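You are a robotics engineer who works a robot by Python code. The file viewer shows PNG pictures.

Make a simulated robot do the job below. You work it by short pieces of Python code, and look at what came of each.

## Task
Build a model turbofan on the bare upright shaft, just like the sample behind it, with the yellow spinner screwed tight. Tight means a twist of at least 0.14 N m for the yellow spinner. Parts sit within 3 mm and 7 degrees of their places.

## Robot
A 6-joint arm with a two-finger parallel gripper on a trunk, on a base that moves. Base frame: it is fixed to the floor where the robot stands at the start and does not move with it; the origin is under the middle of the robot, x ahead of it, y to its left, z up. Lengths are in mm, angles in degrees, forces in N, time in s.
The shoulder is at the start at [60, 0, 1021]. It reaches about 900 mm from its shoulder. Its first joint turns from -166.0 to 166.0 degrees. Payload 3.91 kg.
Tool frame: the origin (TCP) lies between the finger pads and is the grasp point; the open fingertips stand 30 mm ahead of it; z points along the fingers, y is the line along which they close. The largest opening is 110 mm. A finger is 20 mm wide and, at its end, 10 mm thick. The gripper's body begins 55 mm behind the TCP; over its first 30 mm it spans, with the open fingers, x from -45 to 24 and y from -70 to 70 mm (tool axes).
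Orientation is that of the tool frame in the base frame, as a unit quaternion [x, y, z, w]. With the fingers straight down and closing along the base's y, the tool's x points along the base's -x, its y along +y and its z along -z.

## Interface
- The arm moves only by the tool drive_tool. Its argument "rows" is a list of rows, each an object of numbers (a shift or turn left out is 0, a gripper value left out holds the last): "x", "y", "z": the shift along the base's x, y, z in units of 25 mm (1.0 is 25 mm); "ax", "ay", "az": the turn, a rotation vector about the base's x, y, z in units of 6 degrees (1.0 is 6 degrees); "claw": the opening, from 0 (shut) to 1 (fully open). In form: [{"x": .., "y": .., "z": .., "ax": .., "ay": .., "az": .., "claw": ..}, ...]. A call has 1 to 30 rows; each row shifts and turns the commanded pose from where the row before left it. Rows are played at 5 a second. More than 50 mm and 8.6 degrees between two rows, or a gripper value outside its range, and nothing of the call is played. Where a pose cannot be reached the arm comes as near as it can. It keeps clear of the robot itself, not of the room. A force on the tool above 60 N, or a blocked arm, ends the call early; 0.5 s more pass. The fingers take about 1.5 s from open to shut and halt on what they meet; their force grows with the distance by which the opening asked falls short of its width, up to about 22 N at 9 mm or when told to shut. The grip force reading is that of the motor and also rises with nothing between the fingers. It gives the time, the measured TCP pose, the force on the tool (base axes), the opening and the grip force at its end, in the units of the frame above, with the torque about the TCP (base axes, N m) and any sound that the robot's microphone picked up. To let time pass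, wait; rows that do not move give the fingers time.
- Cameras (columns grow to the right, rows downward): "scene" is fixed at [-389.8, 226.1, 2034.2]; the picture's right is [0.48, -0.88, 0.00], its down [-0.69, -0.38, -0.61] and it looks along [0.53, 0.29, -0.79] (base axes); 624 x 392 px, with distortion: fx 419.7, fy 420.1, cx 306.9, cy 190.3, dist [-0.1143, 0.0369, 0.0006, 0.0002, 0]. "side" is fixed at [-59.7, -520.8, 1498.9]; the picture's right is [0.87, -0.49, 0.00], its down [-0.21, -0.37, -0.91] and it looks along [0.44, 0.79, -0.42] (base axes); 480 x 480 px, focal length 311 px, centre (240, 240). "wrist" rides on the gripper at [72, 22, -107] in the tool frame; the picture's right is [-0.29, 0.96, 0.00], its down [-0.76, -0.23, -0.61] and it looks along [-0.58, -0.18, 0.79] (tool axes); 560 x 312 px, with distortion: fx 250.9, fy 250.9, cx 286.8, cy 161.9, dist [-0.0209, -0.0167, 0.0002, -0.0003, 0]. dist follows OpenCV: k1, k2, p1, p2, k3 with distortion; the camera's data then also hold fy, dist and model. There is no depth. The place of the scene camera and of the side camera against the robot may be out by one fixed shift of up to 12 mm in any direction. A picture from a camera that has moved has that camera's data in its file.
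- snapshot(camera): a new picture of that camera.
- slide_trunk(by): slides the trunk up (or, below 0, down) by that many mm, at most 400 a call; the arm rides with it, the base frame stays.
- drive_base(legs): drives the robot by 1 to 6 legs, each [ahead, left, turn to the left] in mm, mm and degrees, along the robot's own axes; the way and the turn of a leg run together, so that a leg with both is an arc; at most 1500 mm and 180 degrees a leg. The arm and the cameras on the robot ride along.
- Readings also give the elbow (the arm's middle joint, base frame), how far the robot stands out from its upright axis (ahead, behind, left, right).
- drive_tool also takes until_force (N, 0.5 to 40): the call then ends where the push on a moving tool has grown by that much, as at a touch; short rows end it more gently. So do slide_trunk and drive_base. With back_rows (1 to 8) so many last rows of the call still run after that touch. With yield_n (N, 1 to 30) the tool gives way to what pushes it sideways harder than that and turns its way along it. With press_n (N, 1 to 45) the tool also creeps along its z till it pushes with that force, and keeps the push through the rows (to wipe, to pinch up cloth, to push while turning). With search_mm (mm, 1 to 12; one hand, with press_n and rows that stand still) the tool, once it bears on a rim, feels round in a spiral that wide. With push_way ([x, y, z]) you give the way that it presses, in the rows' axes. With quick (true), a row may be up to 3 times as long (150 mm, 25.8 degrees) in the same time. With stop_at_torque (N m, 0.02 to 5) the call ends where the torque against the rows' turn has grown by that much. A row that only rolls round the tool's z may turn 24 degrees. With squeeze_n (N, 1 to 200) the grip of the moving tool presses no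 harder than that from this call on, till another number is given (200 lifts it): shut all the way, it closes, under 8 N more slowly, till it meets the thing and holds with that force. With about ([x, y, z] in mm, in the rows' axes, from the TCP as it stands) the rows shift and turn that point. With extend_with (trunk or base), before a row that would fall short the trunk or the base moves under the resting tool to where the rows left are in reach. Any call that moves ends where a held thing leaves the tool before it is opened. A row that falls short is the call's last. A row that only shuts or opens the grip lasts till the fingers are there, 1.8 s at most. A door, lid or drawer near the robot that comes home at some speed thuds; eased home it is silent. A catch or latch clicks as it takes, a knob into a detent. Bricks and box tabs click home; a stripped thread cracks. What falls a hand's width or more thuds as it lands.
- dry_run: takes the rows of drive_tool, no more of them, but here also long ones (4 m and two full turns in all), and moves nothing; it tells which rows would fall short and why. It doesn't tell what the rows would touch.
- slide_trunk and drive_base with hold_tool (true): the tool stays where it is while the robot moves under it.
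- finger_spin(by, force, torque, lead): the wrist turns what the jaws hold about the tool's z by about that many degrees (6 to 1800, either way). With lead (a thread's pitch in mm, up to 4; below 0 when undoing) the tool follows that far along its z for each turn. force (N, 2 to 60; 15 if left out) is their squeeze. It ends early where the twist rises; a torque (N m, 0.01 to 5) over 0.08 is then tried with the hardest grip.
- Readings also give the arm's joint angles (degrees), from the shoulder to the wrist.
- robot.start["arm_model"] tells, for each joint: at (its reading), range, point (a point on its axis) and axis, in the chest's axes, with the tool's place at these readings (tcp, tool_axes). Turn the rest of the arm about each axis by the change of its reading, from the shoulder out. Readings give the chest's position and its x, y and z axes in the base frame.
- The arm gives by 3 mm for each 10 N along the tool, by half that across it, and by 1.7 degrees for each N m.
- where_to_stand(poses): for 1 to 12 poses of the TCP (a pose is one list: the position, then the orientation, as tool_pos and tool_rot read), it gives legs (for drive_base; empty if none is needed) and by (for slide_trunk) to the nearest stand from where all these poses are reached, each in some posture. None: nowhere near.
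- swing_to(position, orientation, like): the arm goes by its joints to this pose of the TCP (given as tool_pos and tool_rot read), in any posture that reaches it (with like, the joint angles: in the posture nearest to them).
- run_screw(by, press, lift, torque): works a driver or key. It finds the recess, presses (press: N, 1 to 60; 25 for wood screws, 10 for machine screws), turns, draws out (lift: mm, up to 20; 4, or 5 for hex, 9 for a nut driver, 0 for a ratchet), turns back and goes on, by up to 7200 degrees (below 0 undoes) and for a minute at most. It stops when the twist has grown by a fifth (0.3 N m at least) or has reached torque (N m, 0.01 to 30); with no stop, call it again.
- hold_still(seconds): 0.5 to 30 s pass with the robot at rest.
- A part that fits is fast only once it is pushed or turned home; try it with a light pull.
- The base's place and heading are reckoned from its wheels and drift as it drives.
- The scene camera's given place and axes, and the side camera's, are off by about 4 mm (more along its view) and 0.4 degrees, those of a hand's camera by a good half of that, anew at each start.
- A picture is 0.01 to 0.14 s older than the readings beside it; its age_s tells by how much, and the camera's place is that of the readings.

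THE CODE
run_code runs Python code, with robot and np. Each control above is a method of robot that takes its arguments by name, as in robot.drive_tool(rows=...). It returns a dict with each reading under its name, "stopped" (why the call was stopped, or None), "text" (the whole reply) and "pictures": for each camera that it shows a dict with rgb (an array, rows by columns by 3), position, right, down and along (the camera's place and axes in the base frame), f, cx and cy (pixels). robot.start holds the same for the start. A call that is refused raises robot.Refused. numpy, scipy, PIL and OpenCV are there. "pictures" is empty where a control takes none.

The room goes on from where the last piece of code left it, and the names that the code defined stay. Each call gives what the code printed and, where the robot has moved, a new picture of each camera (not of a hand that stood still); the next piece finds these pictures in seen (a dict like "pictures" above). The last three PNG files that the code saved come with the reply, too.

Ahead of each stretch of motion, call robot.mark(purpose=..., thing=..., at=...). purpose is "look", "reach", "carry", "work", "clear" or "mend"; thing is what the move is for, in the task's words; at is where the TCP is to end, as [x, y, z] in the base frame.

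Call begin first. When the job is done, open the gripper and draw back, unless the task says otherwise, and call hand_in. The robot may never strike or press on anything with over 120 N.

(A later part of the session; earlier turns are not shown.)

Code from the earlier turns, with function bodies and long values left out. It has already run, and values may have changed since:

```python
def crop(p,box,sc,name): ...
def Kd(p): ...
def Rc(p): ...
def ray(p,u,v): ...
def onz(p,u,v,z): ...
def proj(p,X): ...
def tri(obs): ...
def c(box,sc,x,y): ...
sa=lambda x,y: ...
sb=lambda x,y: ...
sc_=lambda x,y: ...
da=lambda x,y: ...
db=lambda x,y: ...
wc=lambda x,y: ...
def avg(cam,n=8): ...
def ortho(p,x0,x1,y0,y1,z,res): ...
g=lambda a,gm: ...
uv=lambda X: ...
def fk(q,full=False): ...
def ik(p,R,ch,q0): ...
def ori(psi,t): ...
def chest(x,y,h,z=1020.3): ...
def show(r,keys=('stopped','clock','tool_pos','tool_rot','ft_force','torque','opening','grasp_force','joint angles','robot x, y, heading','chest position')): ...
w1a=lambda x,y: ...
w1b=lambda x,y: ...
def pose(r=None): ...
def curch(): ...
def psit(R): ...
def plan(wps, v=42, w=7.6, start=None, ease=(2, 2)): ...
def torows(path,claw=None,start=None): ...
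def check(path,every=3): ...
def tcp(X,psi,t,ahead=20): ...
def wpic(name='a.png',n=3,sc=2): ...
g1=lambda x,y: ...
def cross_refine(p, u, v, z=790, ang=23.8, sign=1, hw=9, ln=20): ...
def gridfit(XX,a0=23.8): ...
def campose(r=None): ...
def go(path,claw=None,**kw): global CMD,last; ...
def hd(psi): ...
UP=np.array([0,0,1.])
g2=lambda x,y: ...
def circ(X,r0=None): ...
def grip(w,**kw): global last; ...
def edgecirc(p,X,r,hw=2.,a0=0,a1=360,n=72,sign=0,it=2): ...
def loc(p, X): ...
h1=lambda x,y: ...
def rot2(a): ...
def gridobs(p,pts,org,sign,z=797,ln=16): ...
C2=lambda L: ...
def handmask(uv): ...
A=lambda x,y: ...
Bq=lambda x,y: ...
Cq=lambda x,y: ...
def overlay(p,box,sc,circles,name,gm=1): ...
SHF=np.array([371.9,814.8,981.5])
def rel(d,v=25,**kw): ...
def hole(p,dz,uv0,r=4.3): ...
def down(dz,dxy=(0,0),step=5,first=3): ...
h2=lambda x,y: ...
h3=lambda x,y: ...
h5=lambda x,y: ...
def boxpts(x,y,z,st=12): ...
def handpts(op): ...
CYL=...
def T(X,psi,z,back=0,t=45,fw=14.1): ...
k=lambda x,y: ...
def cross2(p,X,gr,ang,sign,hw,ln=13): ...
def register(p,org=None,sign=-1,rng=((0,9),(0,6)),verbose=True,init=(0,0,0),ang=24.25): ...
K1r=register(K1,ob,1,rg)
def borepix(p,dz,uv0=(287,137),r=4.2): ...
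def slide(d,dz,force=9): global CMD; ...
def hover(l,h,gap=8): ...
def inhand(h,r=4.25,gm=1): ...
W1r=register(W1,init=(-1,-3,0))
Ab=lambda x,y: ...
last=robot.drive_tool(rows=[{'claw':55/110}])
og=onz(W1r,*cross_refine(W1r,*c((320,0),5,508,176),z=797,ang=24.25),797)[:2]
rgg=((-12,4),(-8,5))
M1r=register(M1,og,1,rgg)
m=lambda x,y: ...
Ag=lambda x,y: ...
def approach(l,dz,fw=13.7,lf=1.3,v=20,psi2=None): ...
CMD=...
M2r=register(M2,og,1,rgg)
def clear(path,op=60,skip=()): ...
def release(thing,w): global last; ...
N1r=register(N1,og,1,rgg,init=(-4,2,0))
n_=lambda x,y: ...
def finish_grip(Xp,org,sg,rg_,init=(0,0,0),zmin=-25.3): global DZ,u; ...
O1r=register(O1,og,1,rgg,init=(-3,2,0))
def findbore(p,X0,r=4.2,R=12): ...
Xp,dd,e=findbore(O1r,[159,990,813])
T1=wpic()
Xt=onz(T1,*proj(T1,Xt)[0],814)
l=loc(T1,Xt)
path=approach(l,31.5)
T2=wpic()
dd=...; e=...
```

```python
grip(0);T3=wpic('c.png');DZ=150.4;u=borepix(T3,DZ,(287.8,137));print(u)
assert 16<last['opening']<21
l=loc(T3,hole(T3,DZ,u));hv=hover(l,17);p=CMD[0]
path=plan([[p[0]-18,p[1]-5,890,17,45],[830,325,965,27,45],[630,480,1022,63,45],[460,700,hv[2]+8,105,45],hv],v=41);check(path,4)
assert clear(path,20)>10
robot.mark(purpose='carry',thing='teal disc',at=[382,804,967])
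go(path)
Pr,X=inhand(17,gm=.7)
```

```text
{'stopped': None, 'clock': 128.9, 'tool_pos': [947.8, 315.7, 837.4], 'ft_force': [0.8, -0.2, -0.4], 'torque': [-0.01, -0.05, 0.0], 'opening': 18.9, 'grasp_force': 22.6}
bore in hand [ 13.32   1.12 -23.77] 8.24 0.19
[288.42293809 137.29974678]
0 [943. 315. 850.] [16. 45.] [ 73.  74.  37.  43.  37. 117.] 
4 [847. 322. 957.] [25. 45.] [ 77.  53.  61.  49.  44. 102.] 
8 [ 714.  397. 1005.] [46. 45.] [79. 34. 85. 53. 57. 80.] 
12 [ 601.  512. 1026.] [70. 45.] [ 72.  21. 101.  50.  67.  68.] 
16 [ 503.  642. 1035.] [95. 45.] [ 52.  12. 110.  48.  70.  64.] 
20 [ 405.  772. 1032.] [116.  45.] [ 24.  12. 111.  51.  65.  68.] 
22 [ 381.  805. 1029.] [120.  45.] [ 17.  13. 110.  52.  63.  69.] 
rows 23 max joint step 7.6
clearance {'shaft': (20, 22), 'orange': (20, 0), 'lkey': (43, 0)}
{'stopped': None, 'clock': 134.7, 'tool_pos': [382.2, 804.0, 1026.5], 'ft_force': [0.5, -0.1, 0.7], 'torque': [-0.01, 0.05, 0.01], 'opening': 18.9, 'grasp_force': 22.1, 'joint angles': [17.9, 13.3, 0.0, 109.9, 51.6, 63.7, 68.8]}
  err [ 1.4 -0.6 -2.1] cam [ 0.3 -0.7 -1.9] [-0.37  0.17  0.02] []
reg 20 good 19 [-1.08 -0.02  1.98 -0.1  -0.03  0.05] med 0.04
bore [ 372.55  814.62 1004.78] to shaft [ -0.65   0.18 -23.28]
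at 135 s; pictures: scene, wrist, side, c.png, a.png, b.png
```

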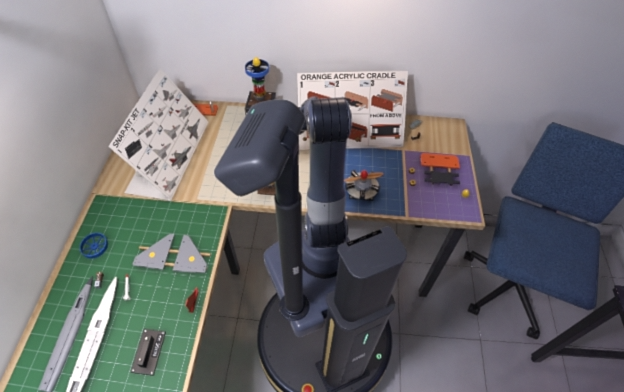

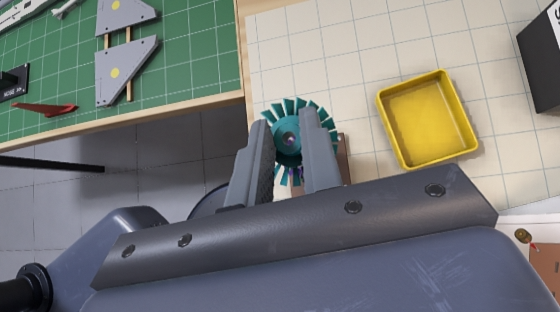

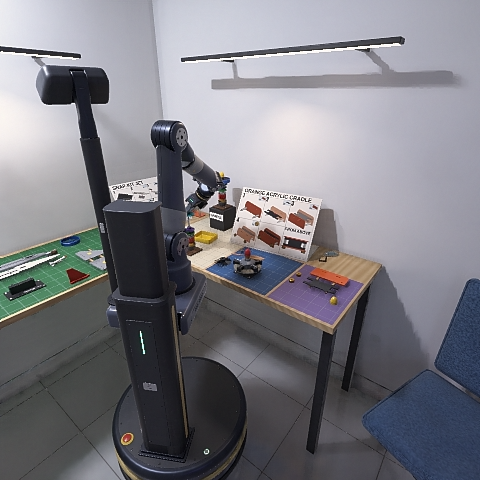

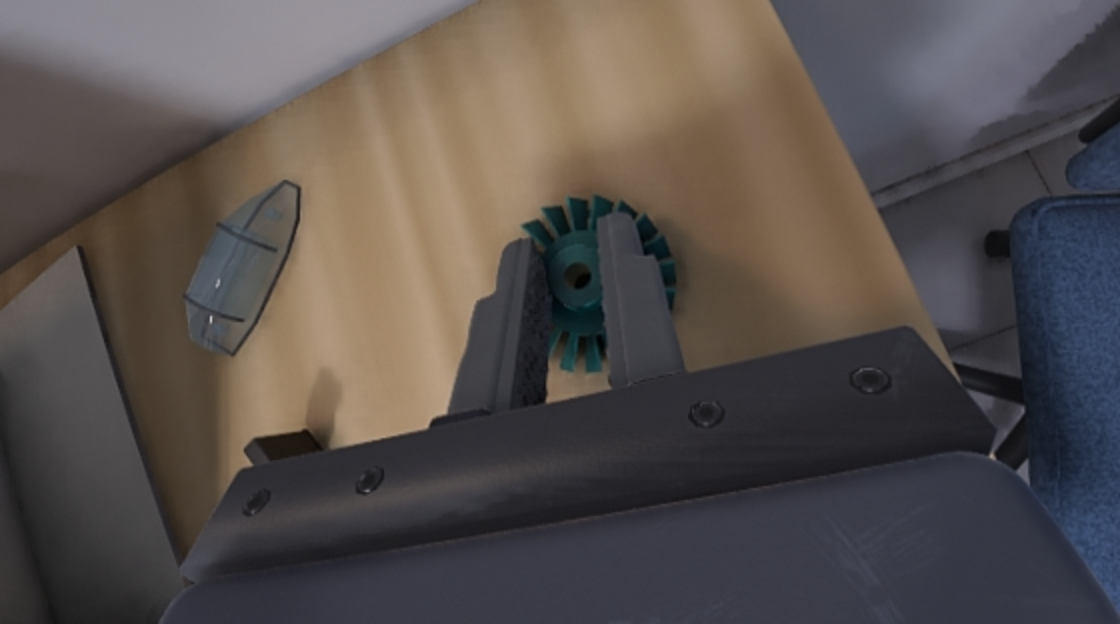

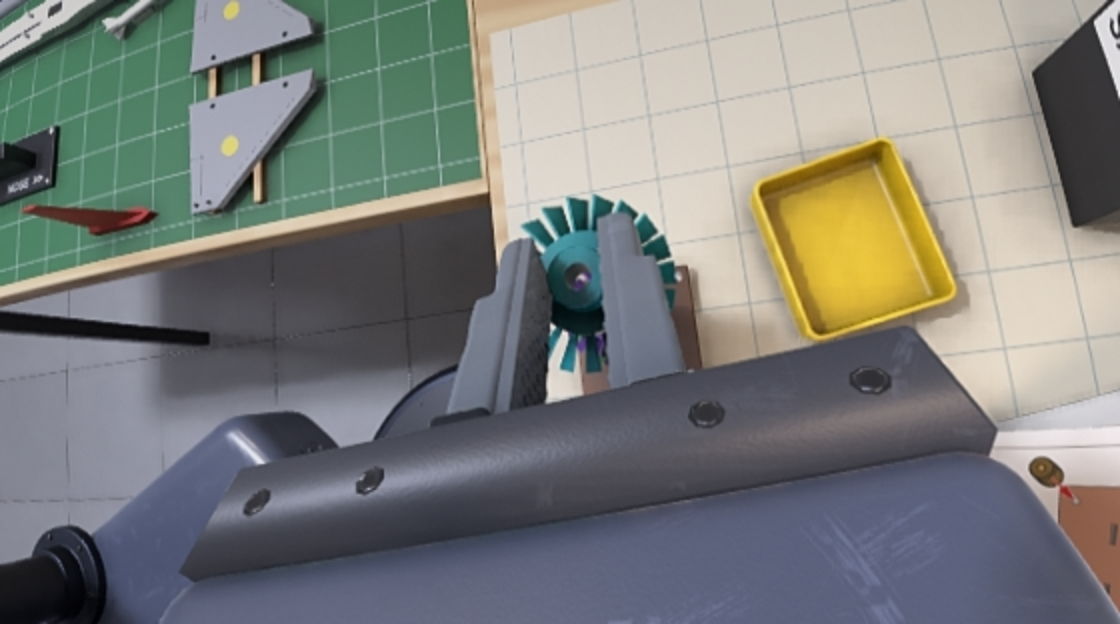

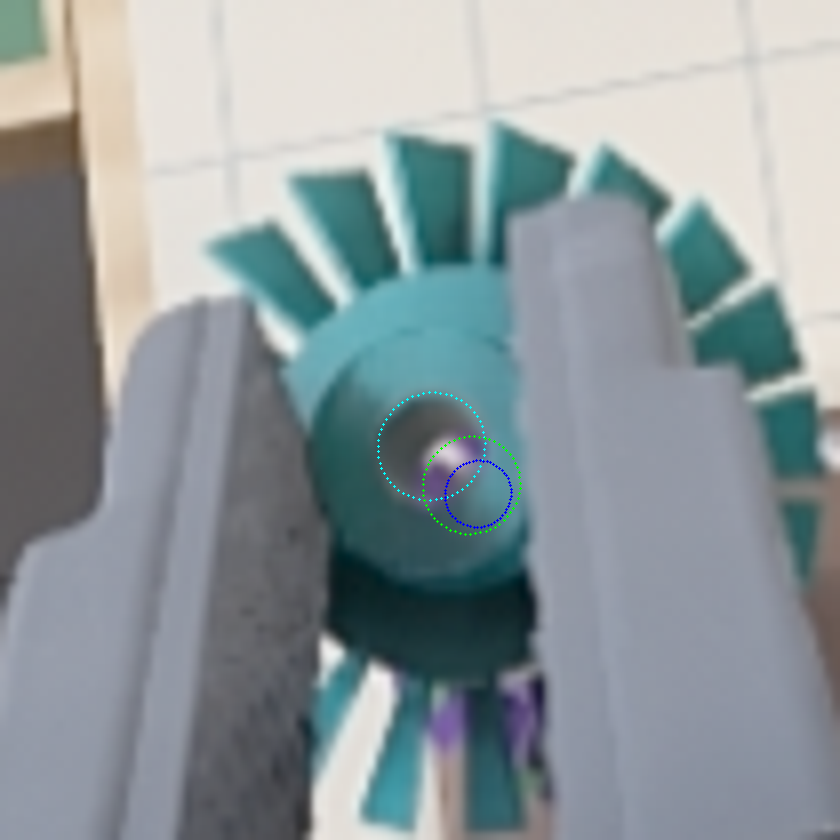

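```python
d=(SHF-X)[:2]-[-.1,.35];print(d)
slide(d,X[2]-17-926.8+3.5)
Q=wpic();Qr=register(Q);print(hole(Qr,DZ,u))
Xb,e=tri([(M1r,*c((0,0),2,361,32)),(M2r,*c((0,0),2,263,110)),Ag(1112,5)]);print(Xb,e)
overlay(M2r,(70,0,195,118),8,[(Xb,4.2,(255,0,0)),(Xb,12,(255,0,0)),(Xb+11*UP,48,(255,255,0)),(Xb-11*UP,48,(0,255,0))],'b.png',.6)
```

```text
[-0.55321675 -0.17341438]
{'stopped': "stopped in row 13: the force on the tool changed by as much as was asked; the commanded pose now lies on the row's line, as far along as the tool got", 'clock': 138.4, 'tool_pos': [381.2, 802.6, 967.1], 'ft_force': [-0.2, -1.2, 2.3], 'torque': [-0.01, 0.0, 0.0], 'opening': 18.9, 'grasp_force': 22.0, 'joint angles': [17.9, 21.0, 0.0, 113.9, 57.2, 56.6, 57.7]}
  err [ 0.6 -1.8  3. ] cam [ 0.3 -0.6  1.8] [-0.18  0.06 -0.06] ["stopped in row 13: the force on the tool changed by as much as was asked; the commanded pose now lies on the row's line, as far along as the tool got"]
reg 16 good 16 [-1.41  0.44  2.19 -0.16 -0.25 -0.02] med 0.04
[372.41996045 814.97123787 944.28712715]
[-149.8 1198.6  807.5] [0.1, 0.1, 0.0]
at 138 s; pictures: scene, wrist, side, a.png, b.png
```

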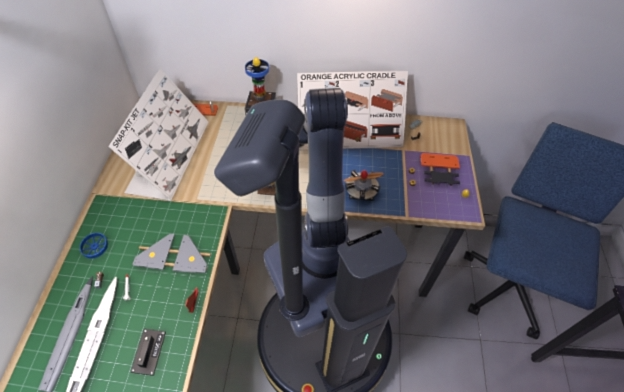

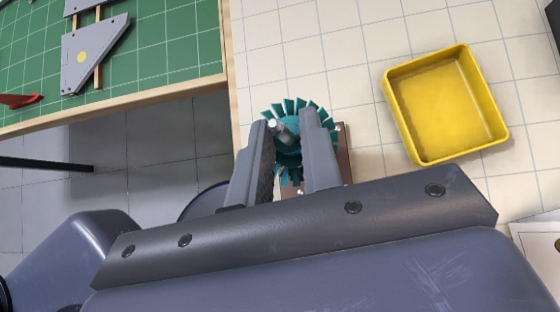

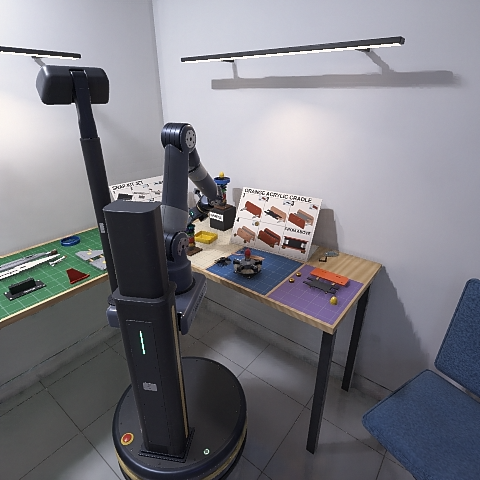

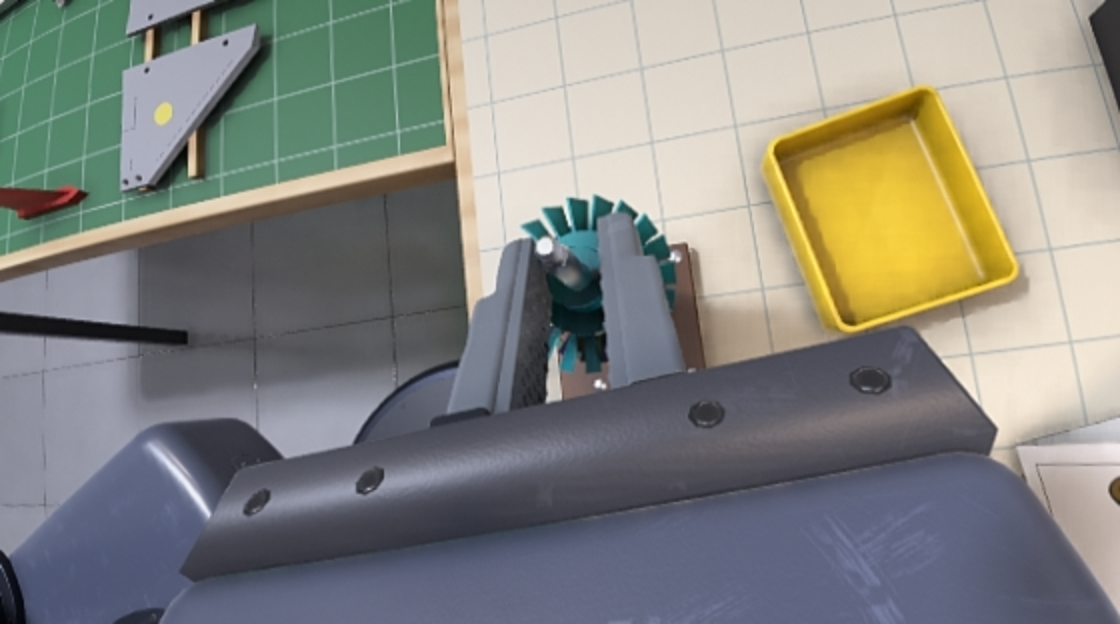

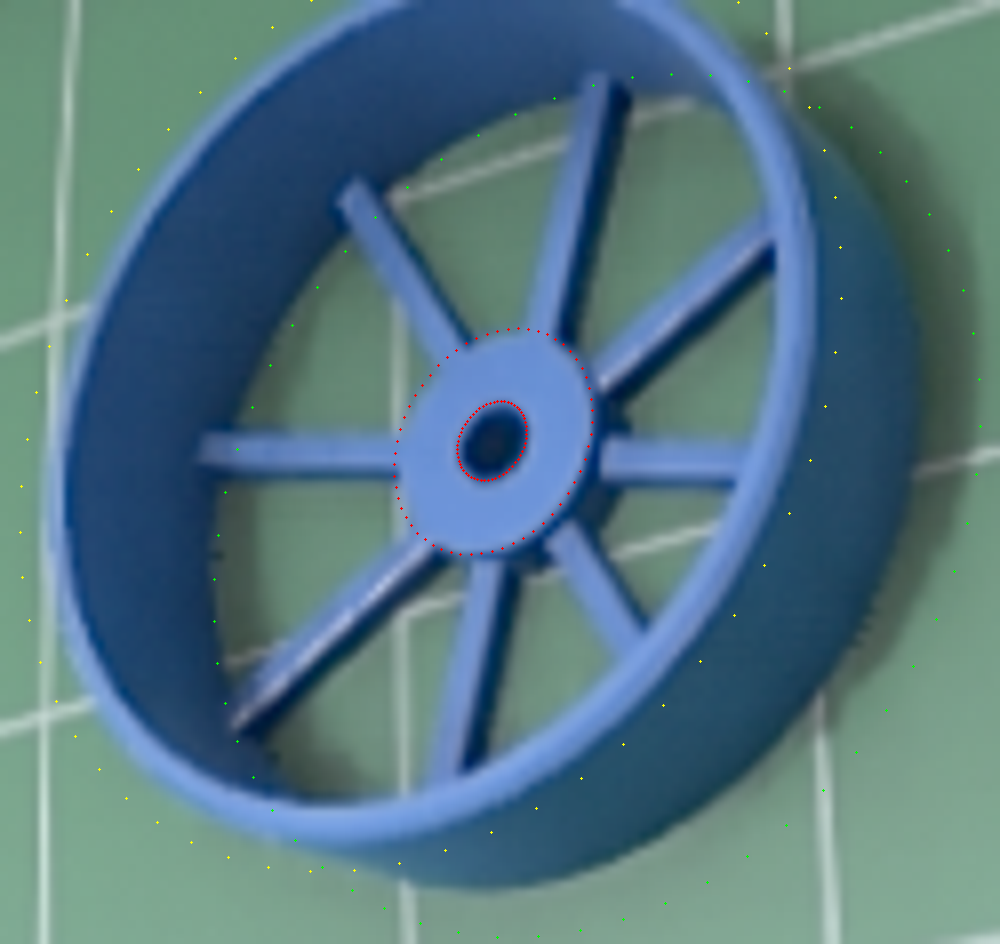

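```python
for z in(817,819,821):print(z,circ([onz(M2r,*c((70,0),8,*q),z) for q in[(50,520),(95,290),(230,95),(818,300),(780,500),(650,695),(470,815),(330,848),(160,790),(70,650),(745,60)]]))
for z in(797,800,803):print(z,circ([onz(M2r,*c((70,0),8,*q),z) for q in[(490,888),(640,850),(770,750),(870,600),(915,440),(915,300),(880,200)]],45))
blue=(-146.5,1197)
CYL['cyl']=(-215,1095,30,825)
path=plan([[394,783,990,120,45],[355,800,1034,120,45],[110,965,990,128,45],T(blue,136,870,24)],v=41);check(path,4)
assert clear(path[:5],34)>8
C_=CMD;CMD=path[4];m_=clear(path[5:],110);CMD=C_;assert m_>20
print(robot.dry_run(rows=torows(path+[(np.array(T(blue,136,829)[:3]),ori(136,45))]))['text'])
release('teal disc',34)
robot.mark(purpose='reach',thing='blue fan case',at=[-136,1187,830])
go(path,claw=lambda i,n:110 if i>5 else None)
B1=wpic();B1r=register(B1,og,1,rgg,init=(-4,2,0))
Xb,dd,e=findbore(B1r,[-149.8,1198.6,807.5],R=6);print(Xb,dd,e,loc(B1r,Xb))
```

```text
817 (array([-150.9 , 1198.89,   45.59]), np.float64(0.35))
819 (array([-148.37, 1198.13,   44.98]), np.float64(0.34))
821 (array([-145.85, 1197.38,   44.36]), np.float64(0.34))
797 (array([-153.9, 1200.1,   45. ]), np.float64(0.47))
800 (array([-151.4 , 1199.44,   45.  ]), np.float64(0.3))
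803 (array([-148.99, 1198.67,   45.  ]), np.float64(0.22))
0 [387. 795. 973.] [120.  45.] [ 20.  20. 114.  56.  58.  58.] 
4 [ 301.  830. 1030.] [121.  45.] [  4.   7. 116.  55.  54.  76.] 
8 [ 168.  921. 1005.] [126.  45.] [-26.  16. 112.  63.  35.  86.] 
12 [  44. 1018.  967.] [130.  45.] [-44.  33.  95.  63.  25.  95.] 
16 [ -68. 1119.  906.] [134.  45.] [-54.  55.  68.  51.  24. 112.] 
19 [-119. 1171.  870.] [136.  45.] [-56.  68.  48.  40.  29. 124.] 
rows 20 max joint step 9.0
clearance {'shaft': (10, 1)}
clearance {'shaft': (53, 0), 'cyl': (31, 14)}
every row is in reach
{'stopped': None, 'opening': 34.1, 'ft_force': [0.9, -0.5, -0.2]}
{'stopped': None, 'clock': 143.8, 'tool_pos': [-117.8, 1170.3, 870.8], 'ft_force': [0.1, 0.3, -0.7], 'torque': [0.01, -0.04, 0.03], 'opening': 109.5, 'grasp_force': 0.1, 'joint angles': [-56.2, 67.2, 0.0, 48.6, 41.0, 28.6, 123.8]}
  err [ 1.3 -0.2  0.8] cam [ 0.2  0.3 -1.5] [-0.27  0.11  0.03] []
reg 18 good 18 [ 0.26 -1.74  2.38 -0.05 -0.12  0.01] med 0.04
[-153.21 1199.37  807.5 ] 8.24 0.07 [ 42.16   1.03 -63.24]
at 144 s; pictures: scene, wrist, side, a.png
```

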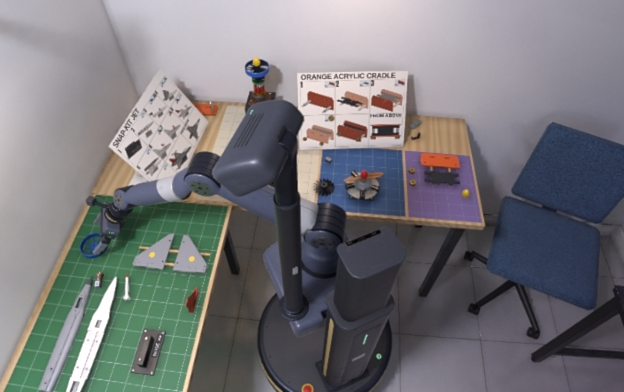

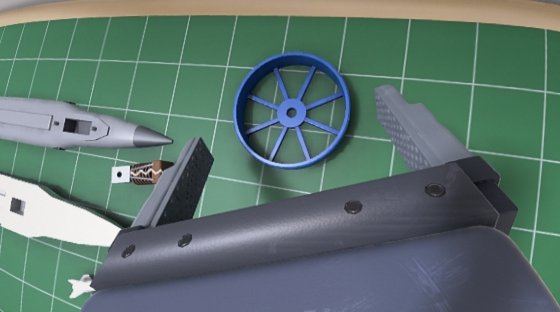

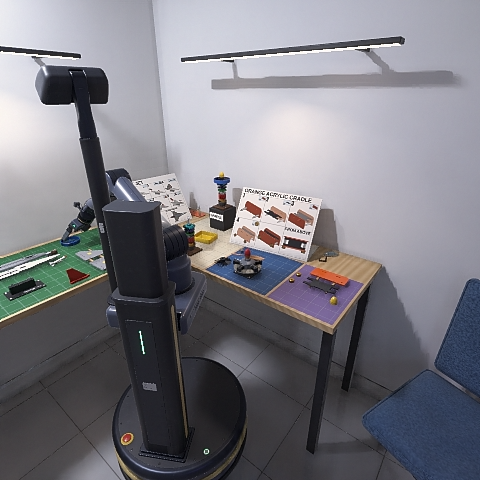

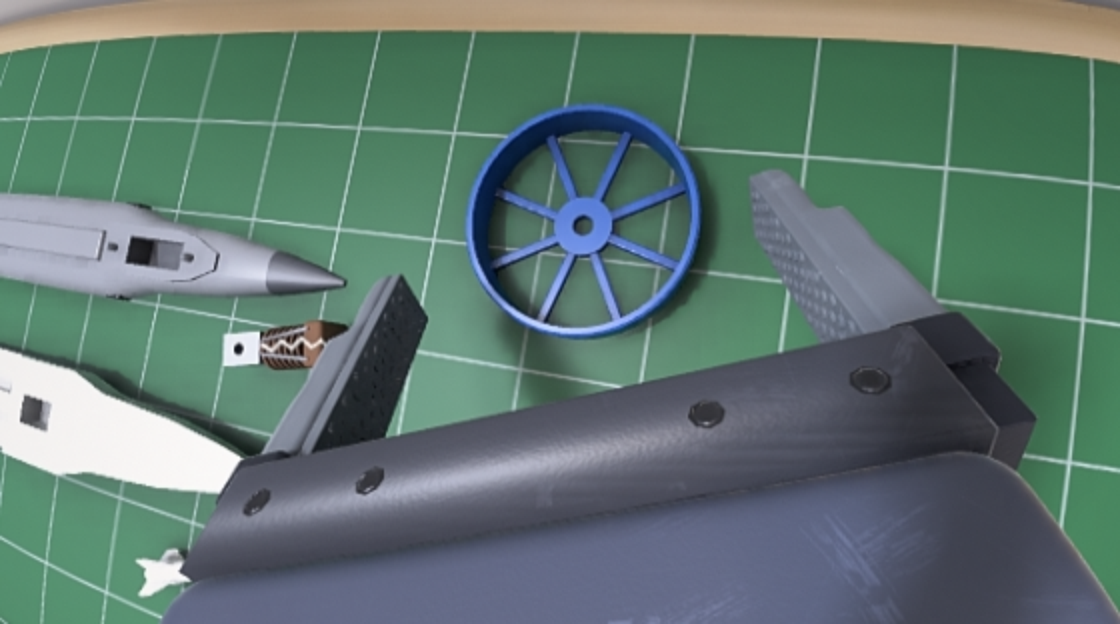

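```python
Xb,e=tri([(M1r,*c((0,0),2,361,32)),(M2r,*c((0,0),2,263,110)),(B1r,*proj(B1r,Xb)[0])]);print(Xb,e)
for z in(813,815,817):print(z,circ([onz(M2r,*c((70,0),8,*q),z) for q in[(50,520),(95,290),(230,95),(818,300),(780,500),(650,695),(470,815),(330,848),(160,790),(70,650),(745,60)]]),edgecirc(B1r,[Xb[0],Xb[1],z],46,hw=1.5))
l=loc(B1r,Xb);ztcp=Xb[2]-l[2];print(l,ztcp)
path=approach(l,ztcp-830.3,fw=13.3);assert clear(path,110)>10
go(path)
B2=wpic();B2r=register(B2,og,1,rgg,init=(-4,1,0));X2,dd,e=findbore(B2r,Xb,R=3);l=loc(B2r,X2);print(X2,dd,l,'tcp z',X2[2]-l[2])
```

```text
[-154.6 1200.   803.2] [0.3, 0.2, 0.0]
813 (array([-155.94, 1200.39,   46.83]), np.float64(0.36)) (array([-155.32, 1200.44,  813.  ]), np.float64(91.4), np.float64(0.2))
815 (array([-153.42, 1199.64,   46.21]), np.float64(0.35)) (array([-154.66, 1200.12,  815.  ]), np.float64(90.42), np.float64(0.22))
817 (array([-150.9 , 1198.89,   45.59]), np.float64(0.35)) (array([-154.22, 1199.93,  817.  ]), np.float64(89.8), np.float64(0.22))
[ 43.6    1.54 -67.54] 870.74
clearance {'cyl': (19, 3)}
{'stopped': None, 'clock': 145.1, 'tool_pos': [-140.0, 1190.4, 828.9], 'ft_force': [-0.5, 0.1, 0.0], 'torque': [-0.02, 0.0, 0.02], 'opening': 109.5, 'grasp_force': 0.1, 'joint angles': [-57.4, 75.8, 0.0, 38.1, 37.7, 29.5, 128.0]}
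  err [ 1.1 -1.  -0.7] cam [ 1.8 -0.8 -0.9] [-0.37  0.15  0.07] []
reg 13 good 13 [-1.22  0.52  1.64 -0.09 -0.29 -0.02] med 0.02
[-154.65 1200.08  803.2 ] 8.46 [ 13.61   1.55 -26.98] tcp z 830.1800000000001
at 145 s; pictures: scene, wrist, side, a.png
```

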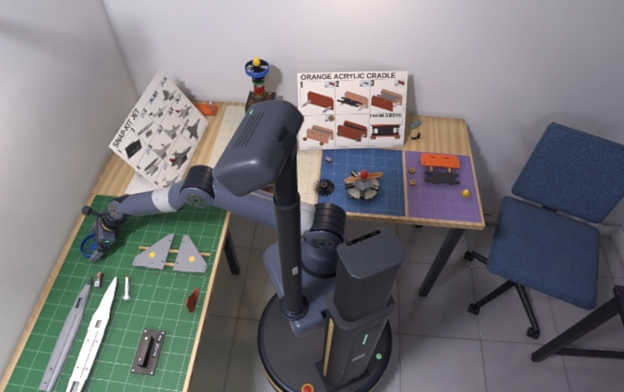

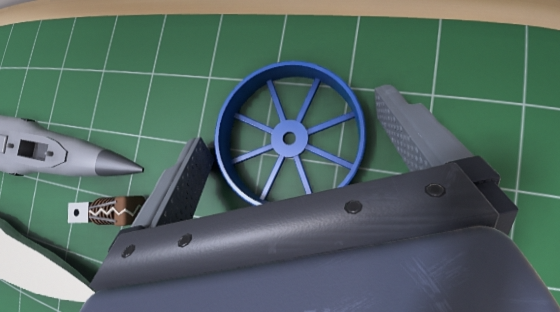

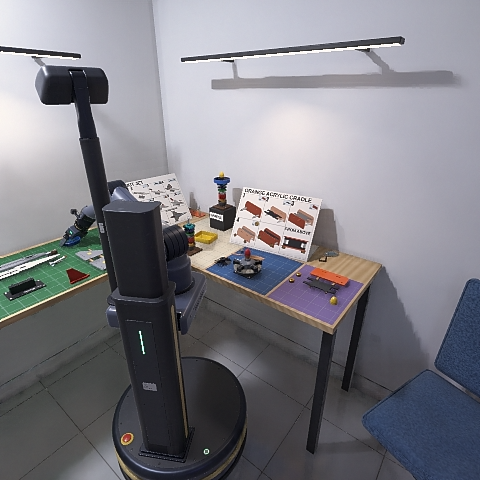

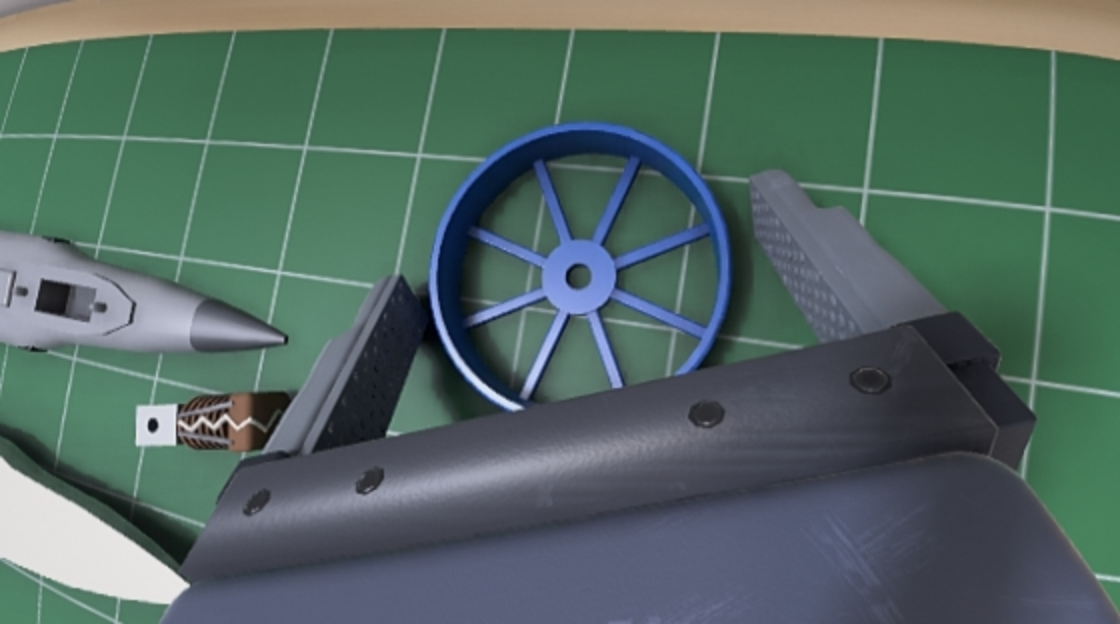

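```python
grip(0);B3=wpic('c.png');DZ=B2r['position'][2]-803.2;u=borepix(B3,DZ,proj(B2r,X2)[0]);print(DZ,u)
assert 85<last['opening']<94
l=loc(B3,hole(B3,DZ,u));hv=hover(l,6.7,gap=9);p=CMD[0];print(hv)
path=plan([[p[0]+14,p[1]-14,885,136,45],[70,990,1005,129,45],[280,850,hv[2]+14,122,45],hv],v=40);check(path,2)
assert clear(path,90)>10
robot.mark(purpose='carry',thing='blue fan case',at=[381,804,977])
go(path)
Pr,X=inhand(6.7,gm=.7)
overlay(Pr,(200,50,380,220),5,[(X,4.2,(255,0,0)),(X+11.8*UP,45.3,(255,255,0))],'c.png')
```

```text
{'stopped': None, 'clock': 146.3, 'tool_pos': [-140.2, 1190.7, 829.1], 'ft_force': [0.2, -0.7, 0.4], 'torque': [0.05, -0.02, 0.01], 'opening': 91.2, 'grasp_force': 21.3}
bore in hand [ 13.43   0.98 -26.97] 8.46 0.04
153.6393349947382 [289.45653245 138.24962221]
[np.float64(380.70617314097825), np.float64(804.442128129211), np.float64(1022.47), 120, 45]
0 [-139. 1189.  842.] [136.  45.] [-57.  74.  39.  37.  30. 129.] 
2 [-119. 1169.  898.] [136.  45.] [-56.  65.  48.  37.  30. 128.] 
4 [ -75. 1125.  942.] [135.  45.] [-54.  52.  65.  43.  28. 121.] 
6 [ -25. 1075.  971.] [133.  45.] [-51.  41.  79.  49.  26. 113.] 
8 [  29. 1025.  993.] [131.  45.] [-46.  31.  92.  54.  27. 106.] 
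10 [  87.  977. 1009.] [128.  45.] [-39.  22. 102.  57.  29.  99.] 
12 [ 147.  932. 1022.] [126.  45.] [-30.  14. 109.  58.  35.  94.] 
14 [ 211.  890. 1032.] [124.  45.] [-17.   9. 114.  57.  42.  88.] 
16 [ 277.  852. 1036.] [122.  45.] [ -2.   7. 115.  55.  52.  81.] 
18 [ 346.  819. 1030.] [121.  45.] [ 12.  10. 113.  53.  60.  72.] 
20 [ 381.  804. 1022.] [120.  45.] [ 18.  14. 110.  52.  63.  68.] 
rows 21 max joint step 8.2
clearance {'shaft': (40, 19), 'cyl': (29, 0)}
{'stopped': None, 'clock': 151.6, 'tool_pos': [381.7, 803.2, 1023.4], 'ft_force': [0.2, 1.3, -0.5], 'torque': [0.02, 0.03, 0.02], 'opening': 91.2, 'grasp_force': 22.1, 'joint angles': [17.7, 13.6, 0.0, 110.3, 51.9, 62.9, 68.1]}
  err [ 1.  -1.2  0.9] cam [ 0.1 -1.   0.3] [-0.31 -0.04  0.1 ] []
reg 16 good 16 [-1.31  0.96  1.72 -0.09 -0.1   0.07] med 0.05
bore [372.18 815.02 997.48] to shaft [ -0.28  -0.22 -15.98]
at 152 s; pictures: scene, wrist, side, a.png, b.png, c.png
```

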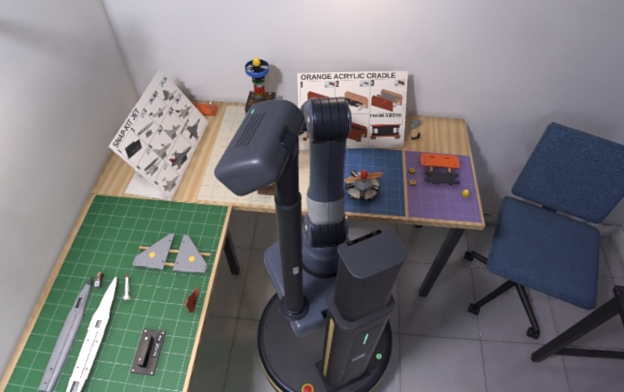

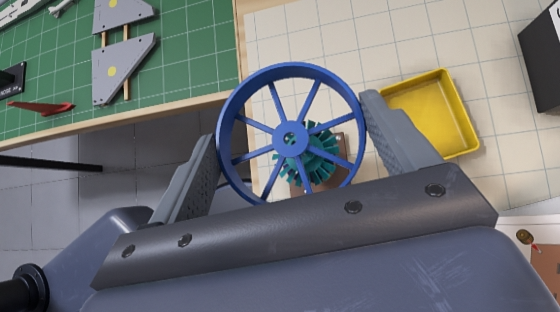

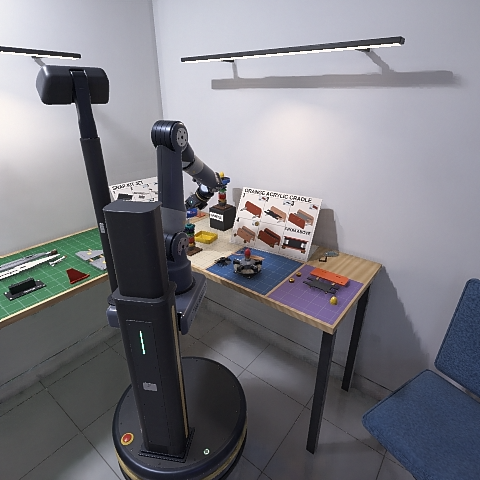

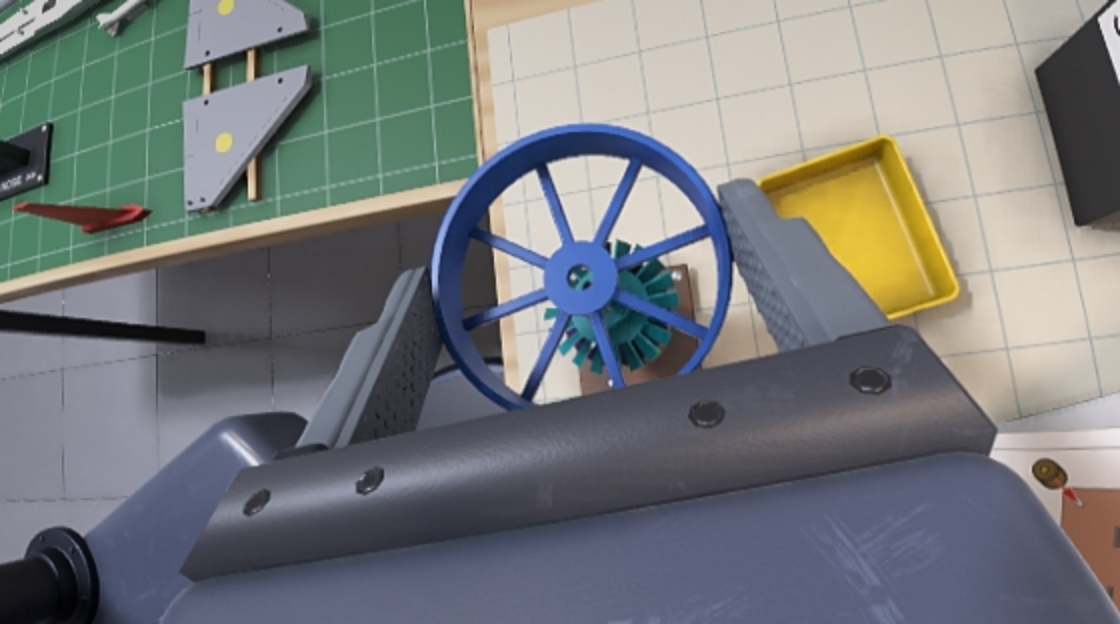

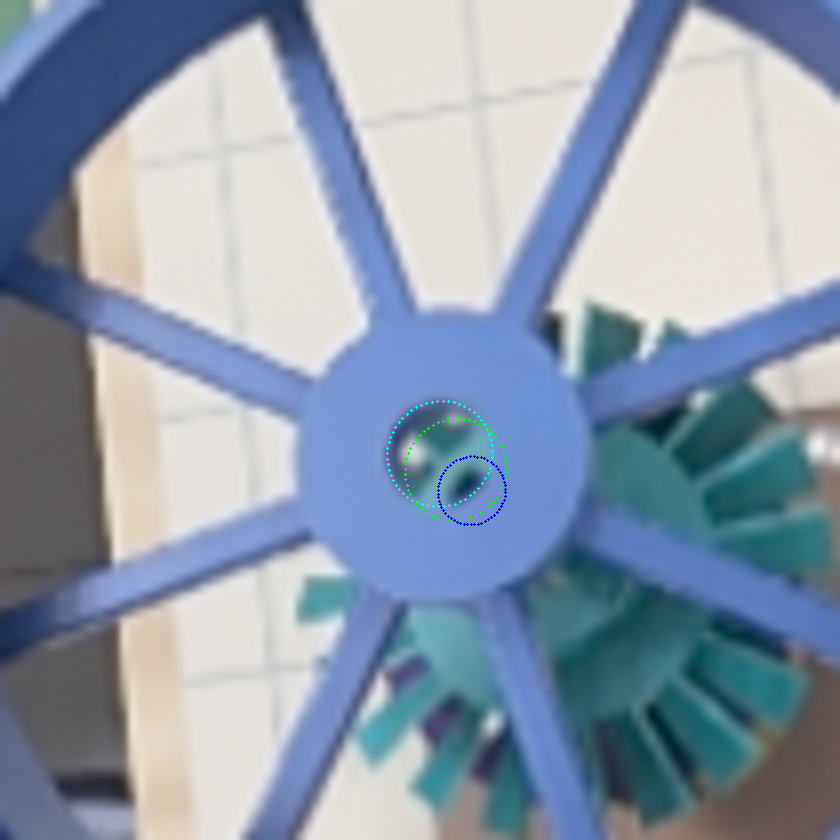

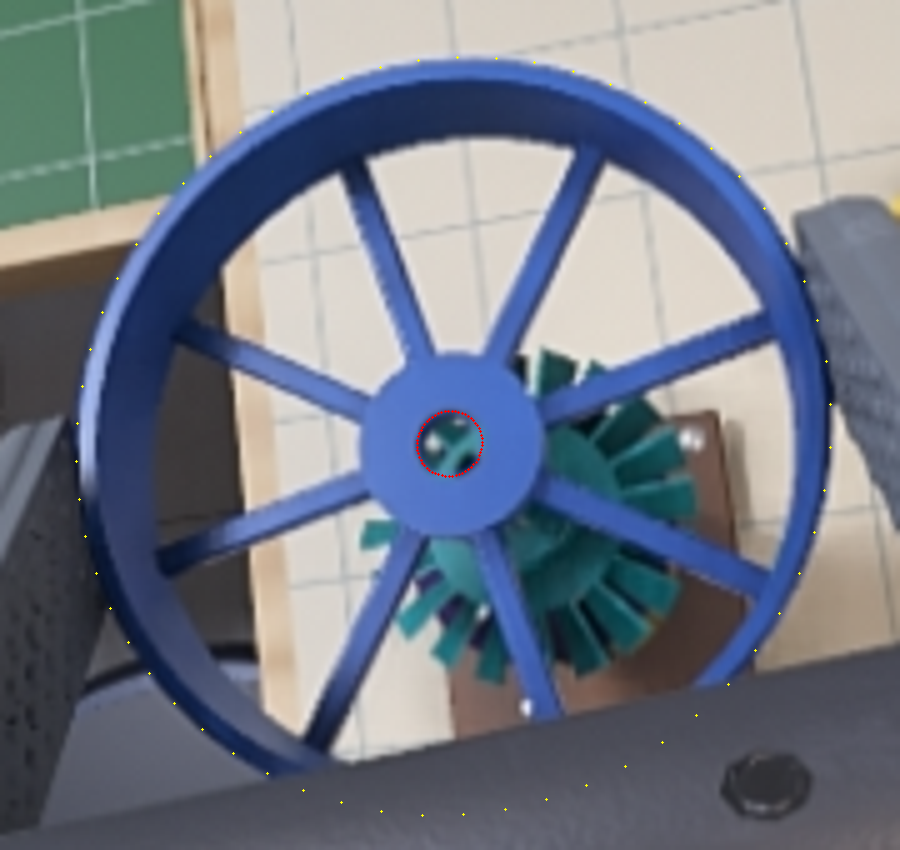

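```python
d=(SHF-X)[:2]-[-.1,.3];print(d)
slide(d,X[2]-6.7-944.3+3.5)
Q=wpic();Qr=register(Q);print(hole(Qr,DZ,u))
Xf=np.array([465,637.7,818.6])
overlay(K1r,(20,18,100,92),12,[(Xf,4.2,(255,0,0)),(Xf,12,(255,0,0)),(Xf-12*UP,38,(255,255,0))],'b.png',.45)
overlay(W1r,(125,48,175,95),18,[(Xf,4.2,(255,0,0)),(Xf,12,(255,0,0)),(Xf-12*UP,38,(255,255,0))],'c.png',.45)
```

```text
[-0.17884982 -0.52063823]
{'stopped': "stopped in row 7: the force on the tool changed by as much as was asked; the commanded pose now lies on the row's line, as far along as the tool got", 'clock': 153.5, 'tool_pos': [381.9, 804.2, 1004.5], 'ft_force': [-0.2, 0.3, -0.1], 'torque': [0.02, 0.01, 0.0], 'opening': 91.2, 'grasp_force': 21.7, 'joint angles': [17.7, 15.9, 0.0, 111.7, 53.4, 60.7, 64.9]}
  err [ 1.1  0.3 32. ] cam [-0.6 -0.4 32. ] [-0.31  0.08  0.25] ["stopped in row 7: the force on the tool changed by as much as was asked; the commanded pose now lies on the row's line, as far along as the tool got"]
reg 16 good 15 [-0.59  0.79  1.18 -0.14 -0.13  0.12] med 0.05
[372.50562398 814.99872159 978.63746501]
at 154 s; pictures: scene, wrist, side, a.png, b.png, c.png
```

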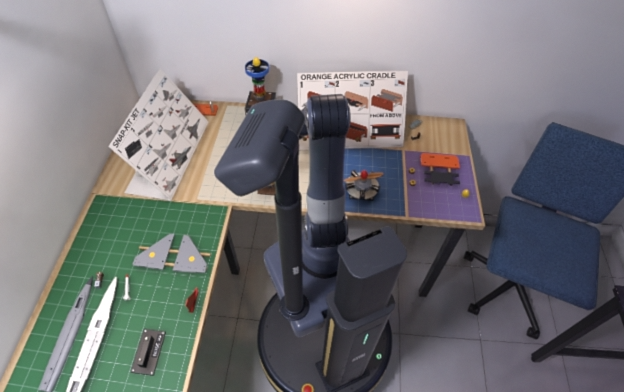

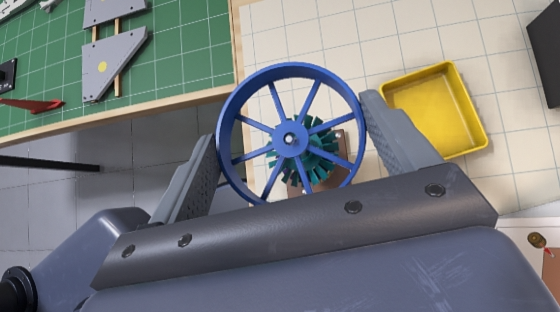

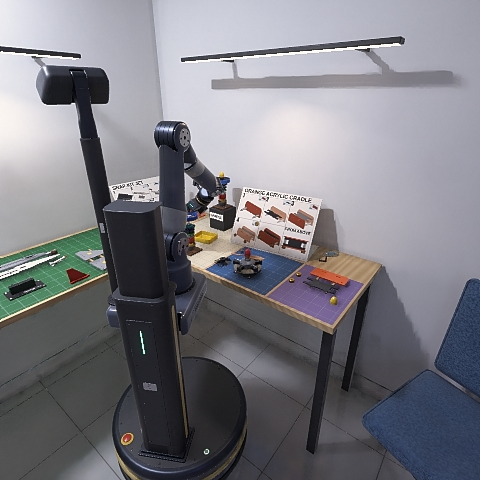

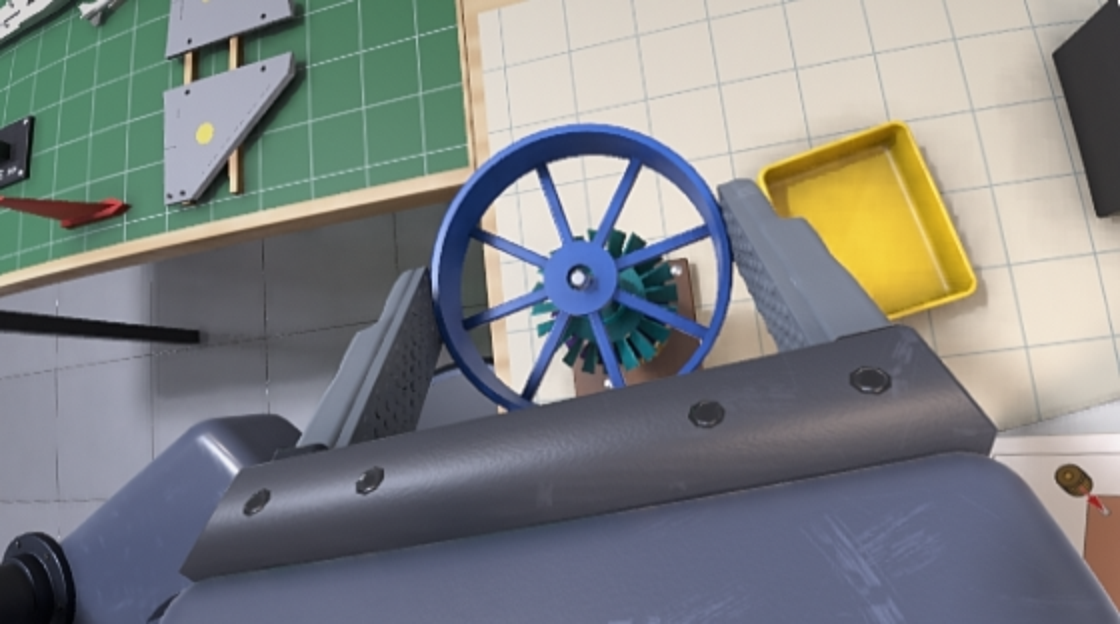

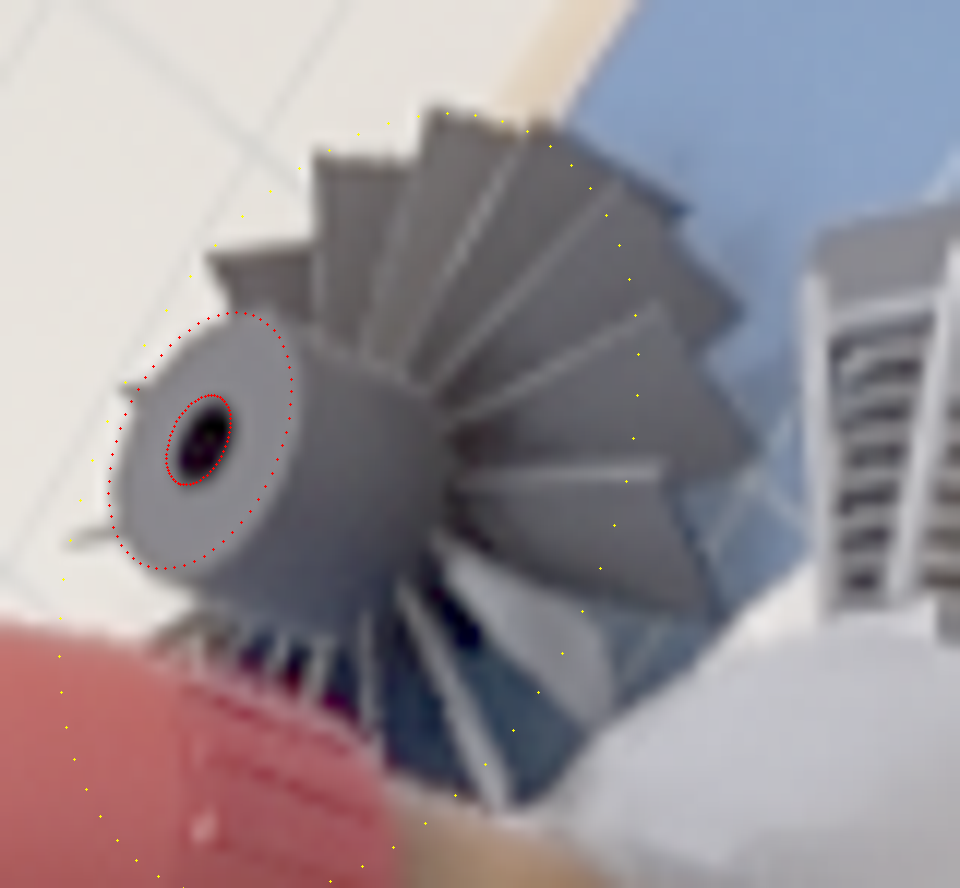

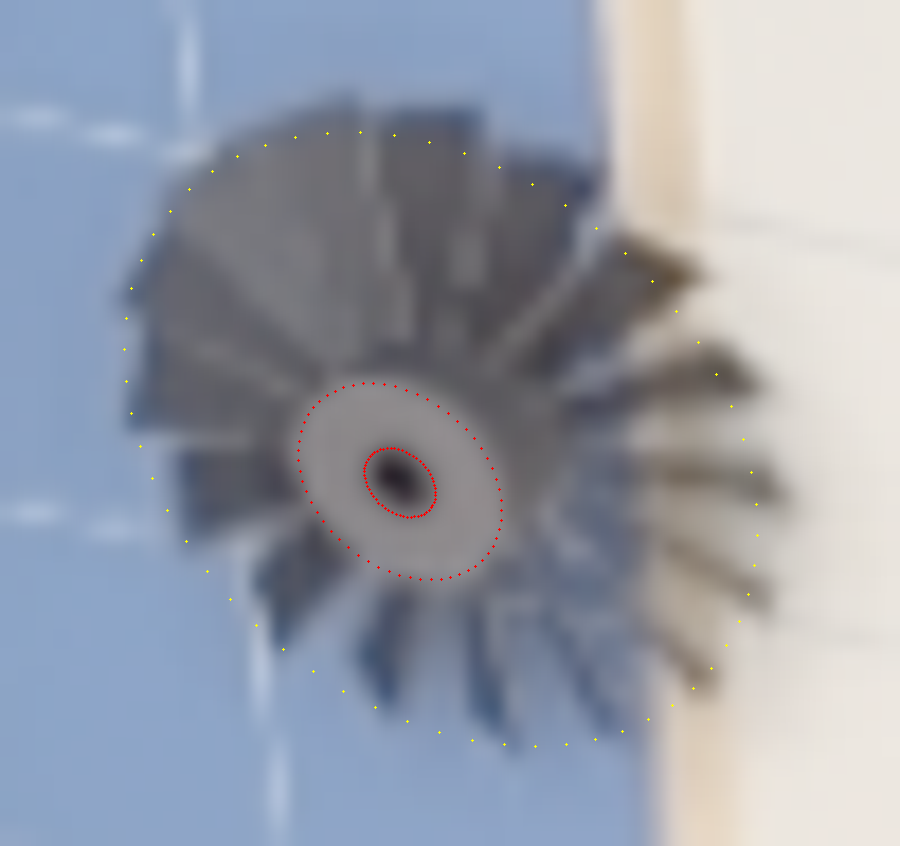

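```python
Xh=hole(Qr,DZ,u);tip,dd,e=edgecirc(Qr,SHF,2.2,hw=.8,sign=-1);hubc=edgecirc(Qr,Xh,12,hw=1);print(Xh,tip,dd,e,hubc)
overlay(Qr,(265,114,315,164),16,[(Xh,4.2,(255,0,0)),(SHF,2.2,(0,255,0))],'b.png',.7)
d=(tip-Xh)[:2];print(d)
assert np.linalg.norm(d)<1.2
xy=CMD[0][:2]+d
r=go(down(Xh[2]-6.7-944.3+3.5,d,first=.2,step=4),until_force=9)
CMD=(np.r_[xy,CMD[0][2]],ori(120,45))
Q=wpic();Qr=register(Q);print(hole(Qr,DZ,u))
```

```text
[372.50562398 814.99872159 978.63746501] [372.59 814.35 981.5 ] 4.24 0.09 (array([372.36, 815.01, 978.64]), np.float64(23.92), np.float64(0.19))
[ 0.08437602 -0.64872159]
{'stopped': "stopped in row 9: the force on the tool changed by as much as was asked; the commanded pose now lies on the row's line, as far along as the tool got", 'clock': 156.1, 'tool_pos': [382.7, 802.9, 977.4], 'ft_force': [1.1, -0.6, 1.0], 'torque': [0.05, -0.01, -0.02], 'opening': 91.2, 'grasp_force': 22.4, 'joint angles': [18.0, 19.6, 0.0, 113.5, 56.4, 57.8, 59.2]}
  err [ 1.8 -0.4  4. ] cam [2.7 0.4 3.9] [-0.09  0.13  0.05] ["stopped in row 9: the force on the tool changed by as much as was asked; the commanded pose now lies on the row's line, as far along as the tool got"]
reg 14 good 13 [-3.9   0.2   0.92 -0.2  -0.1  -0.  ] med 0.04
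[372.57632341 814.71528695 951.08562204]
at 156 s; pictures: scene, wrist, side, b.png, a.png
```

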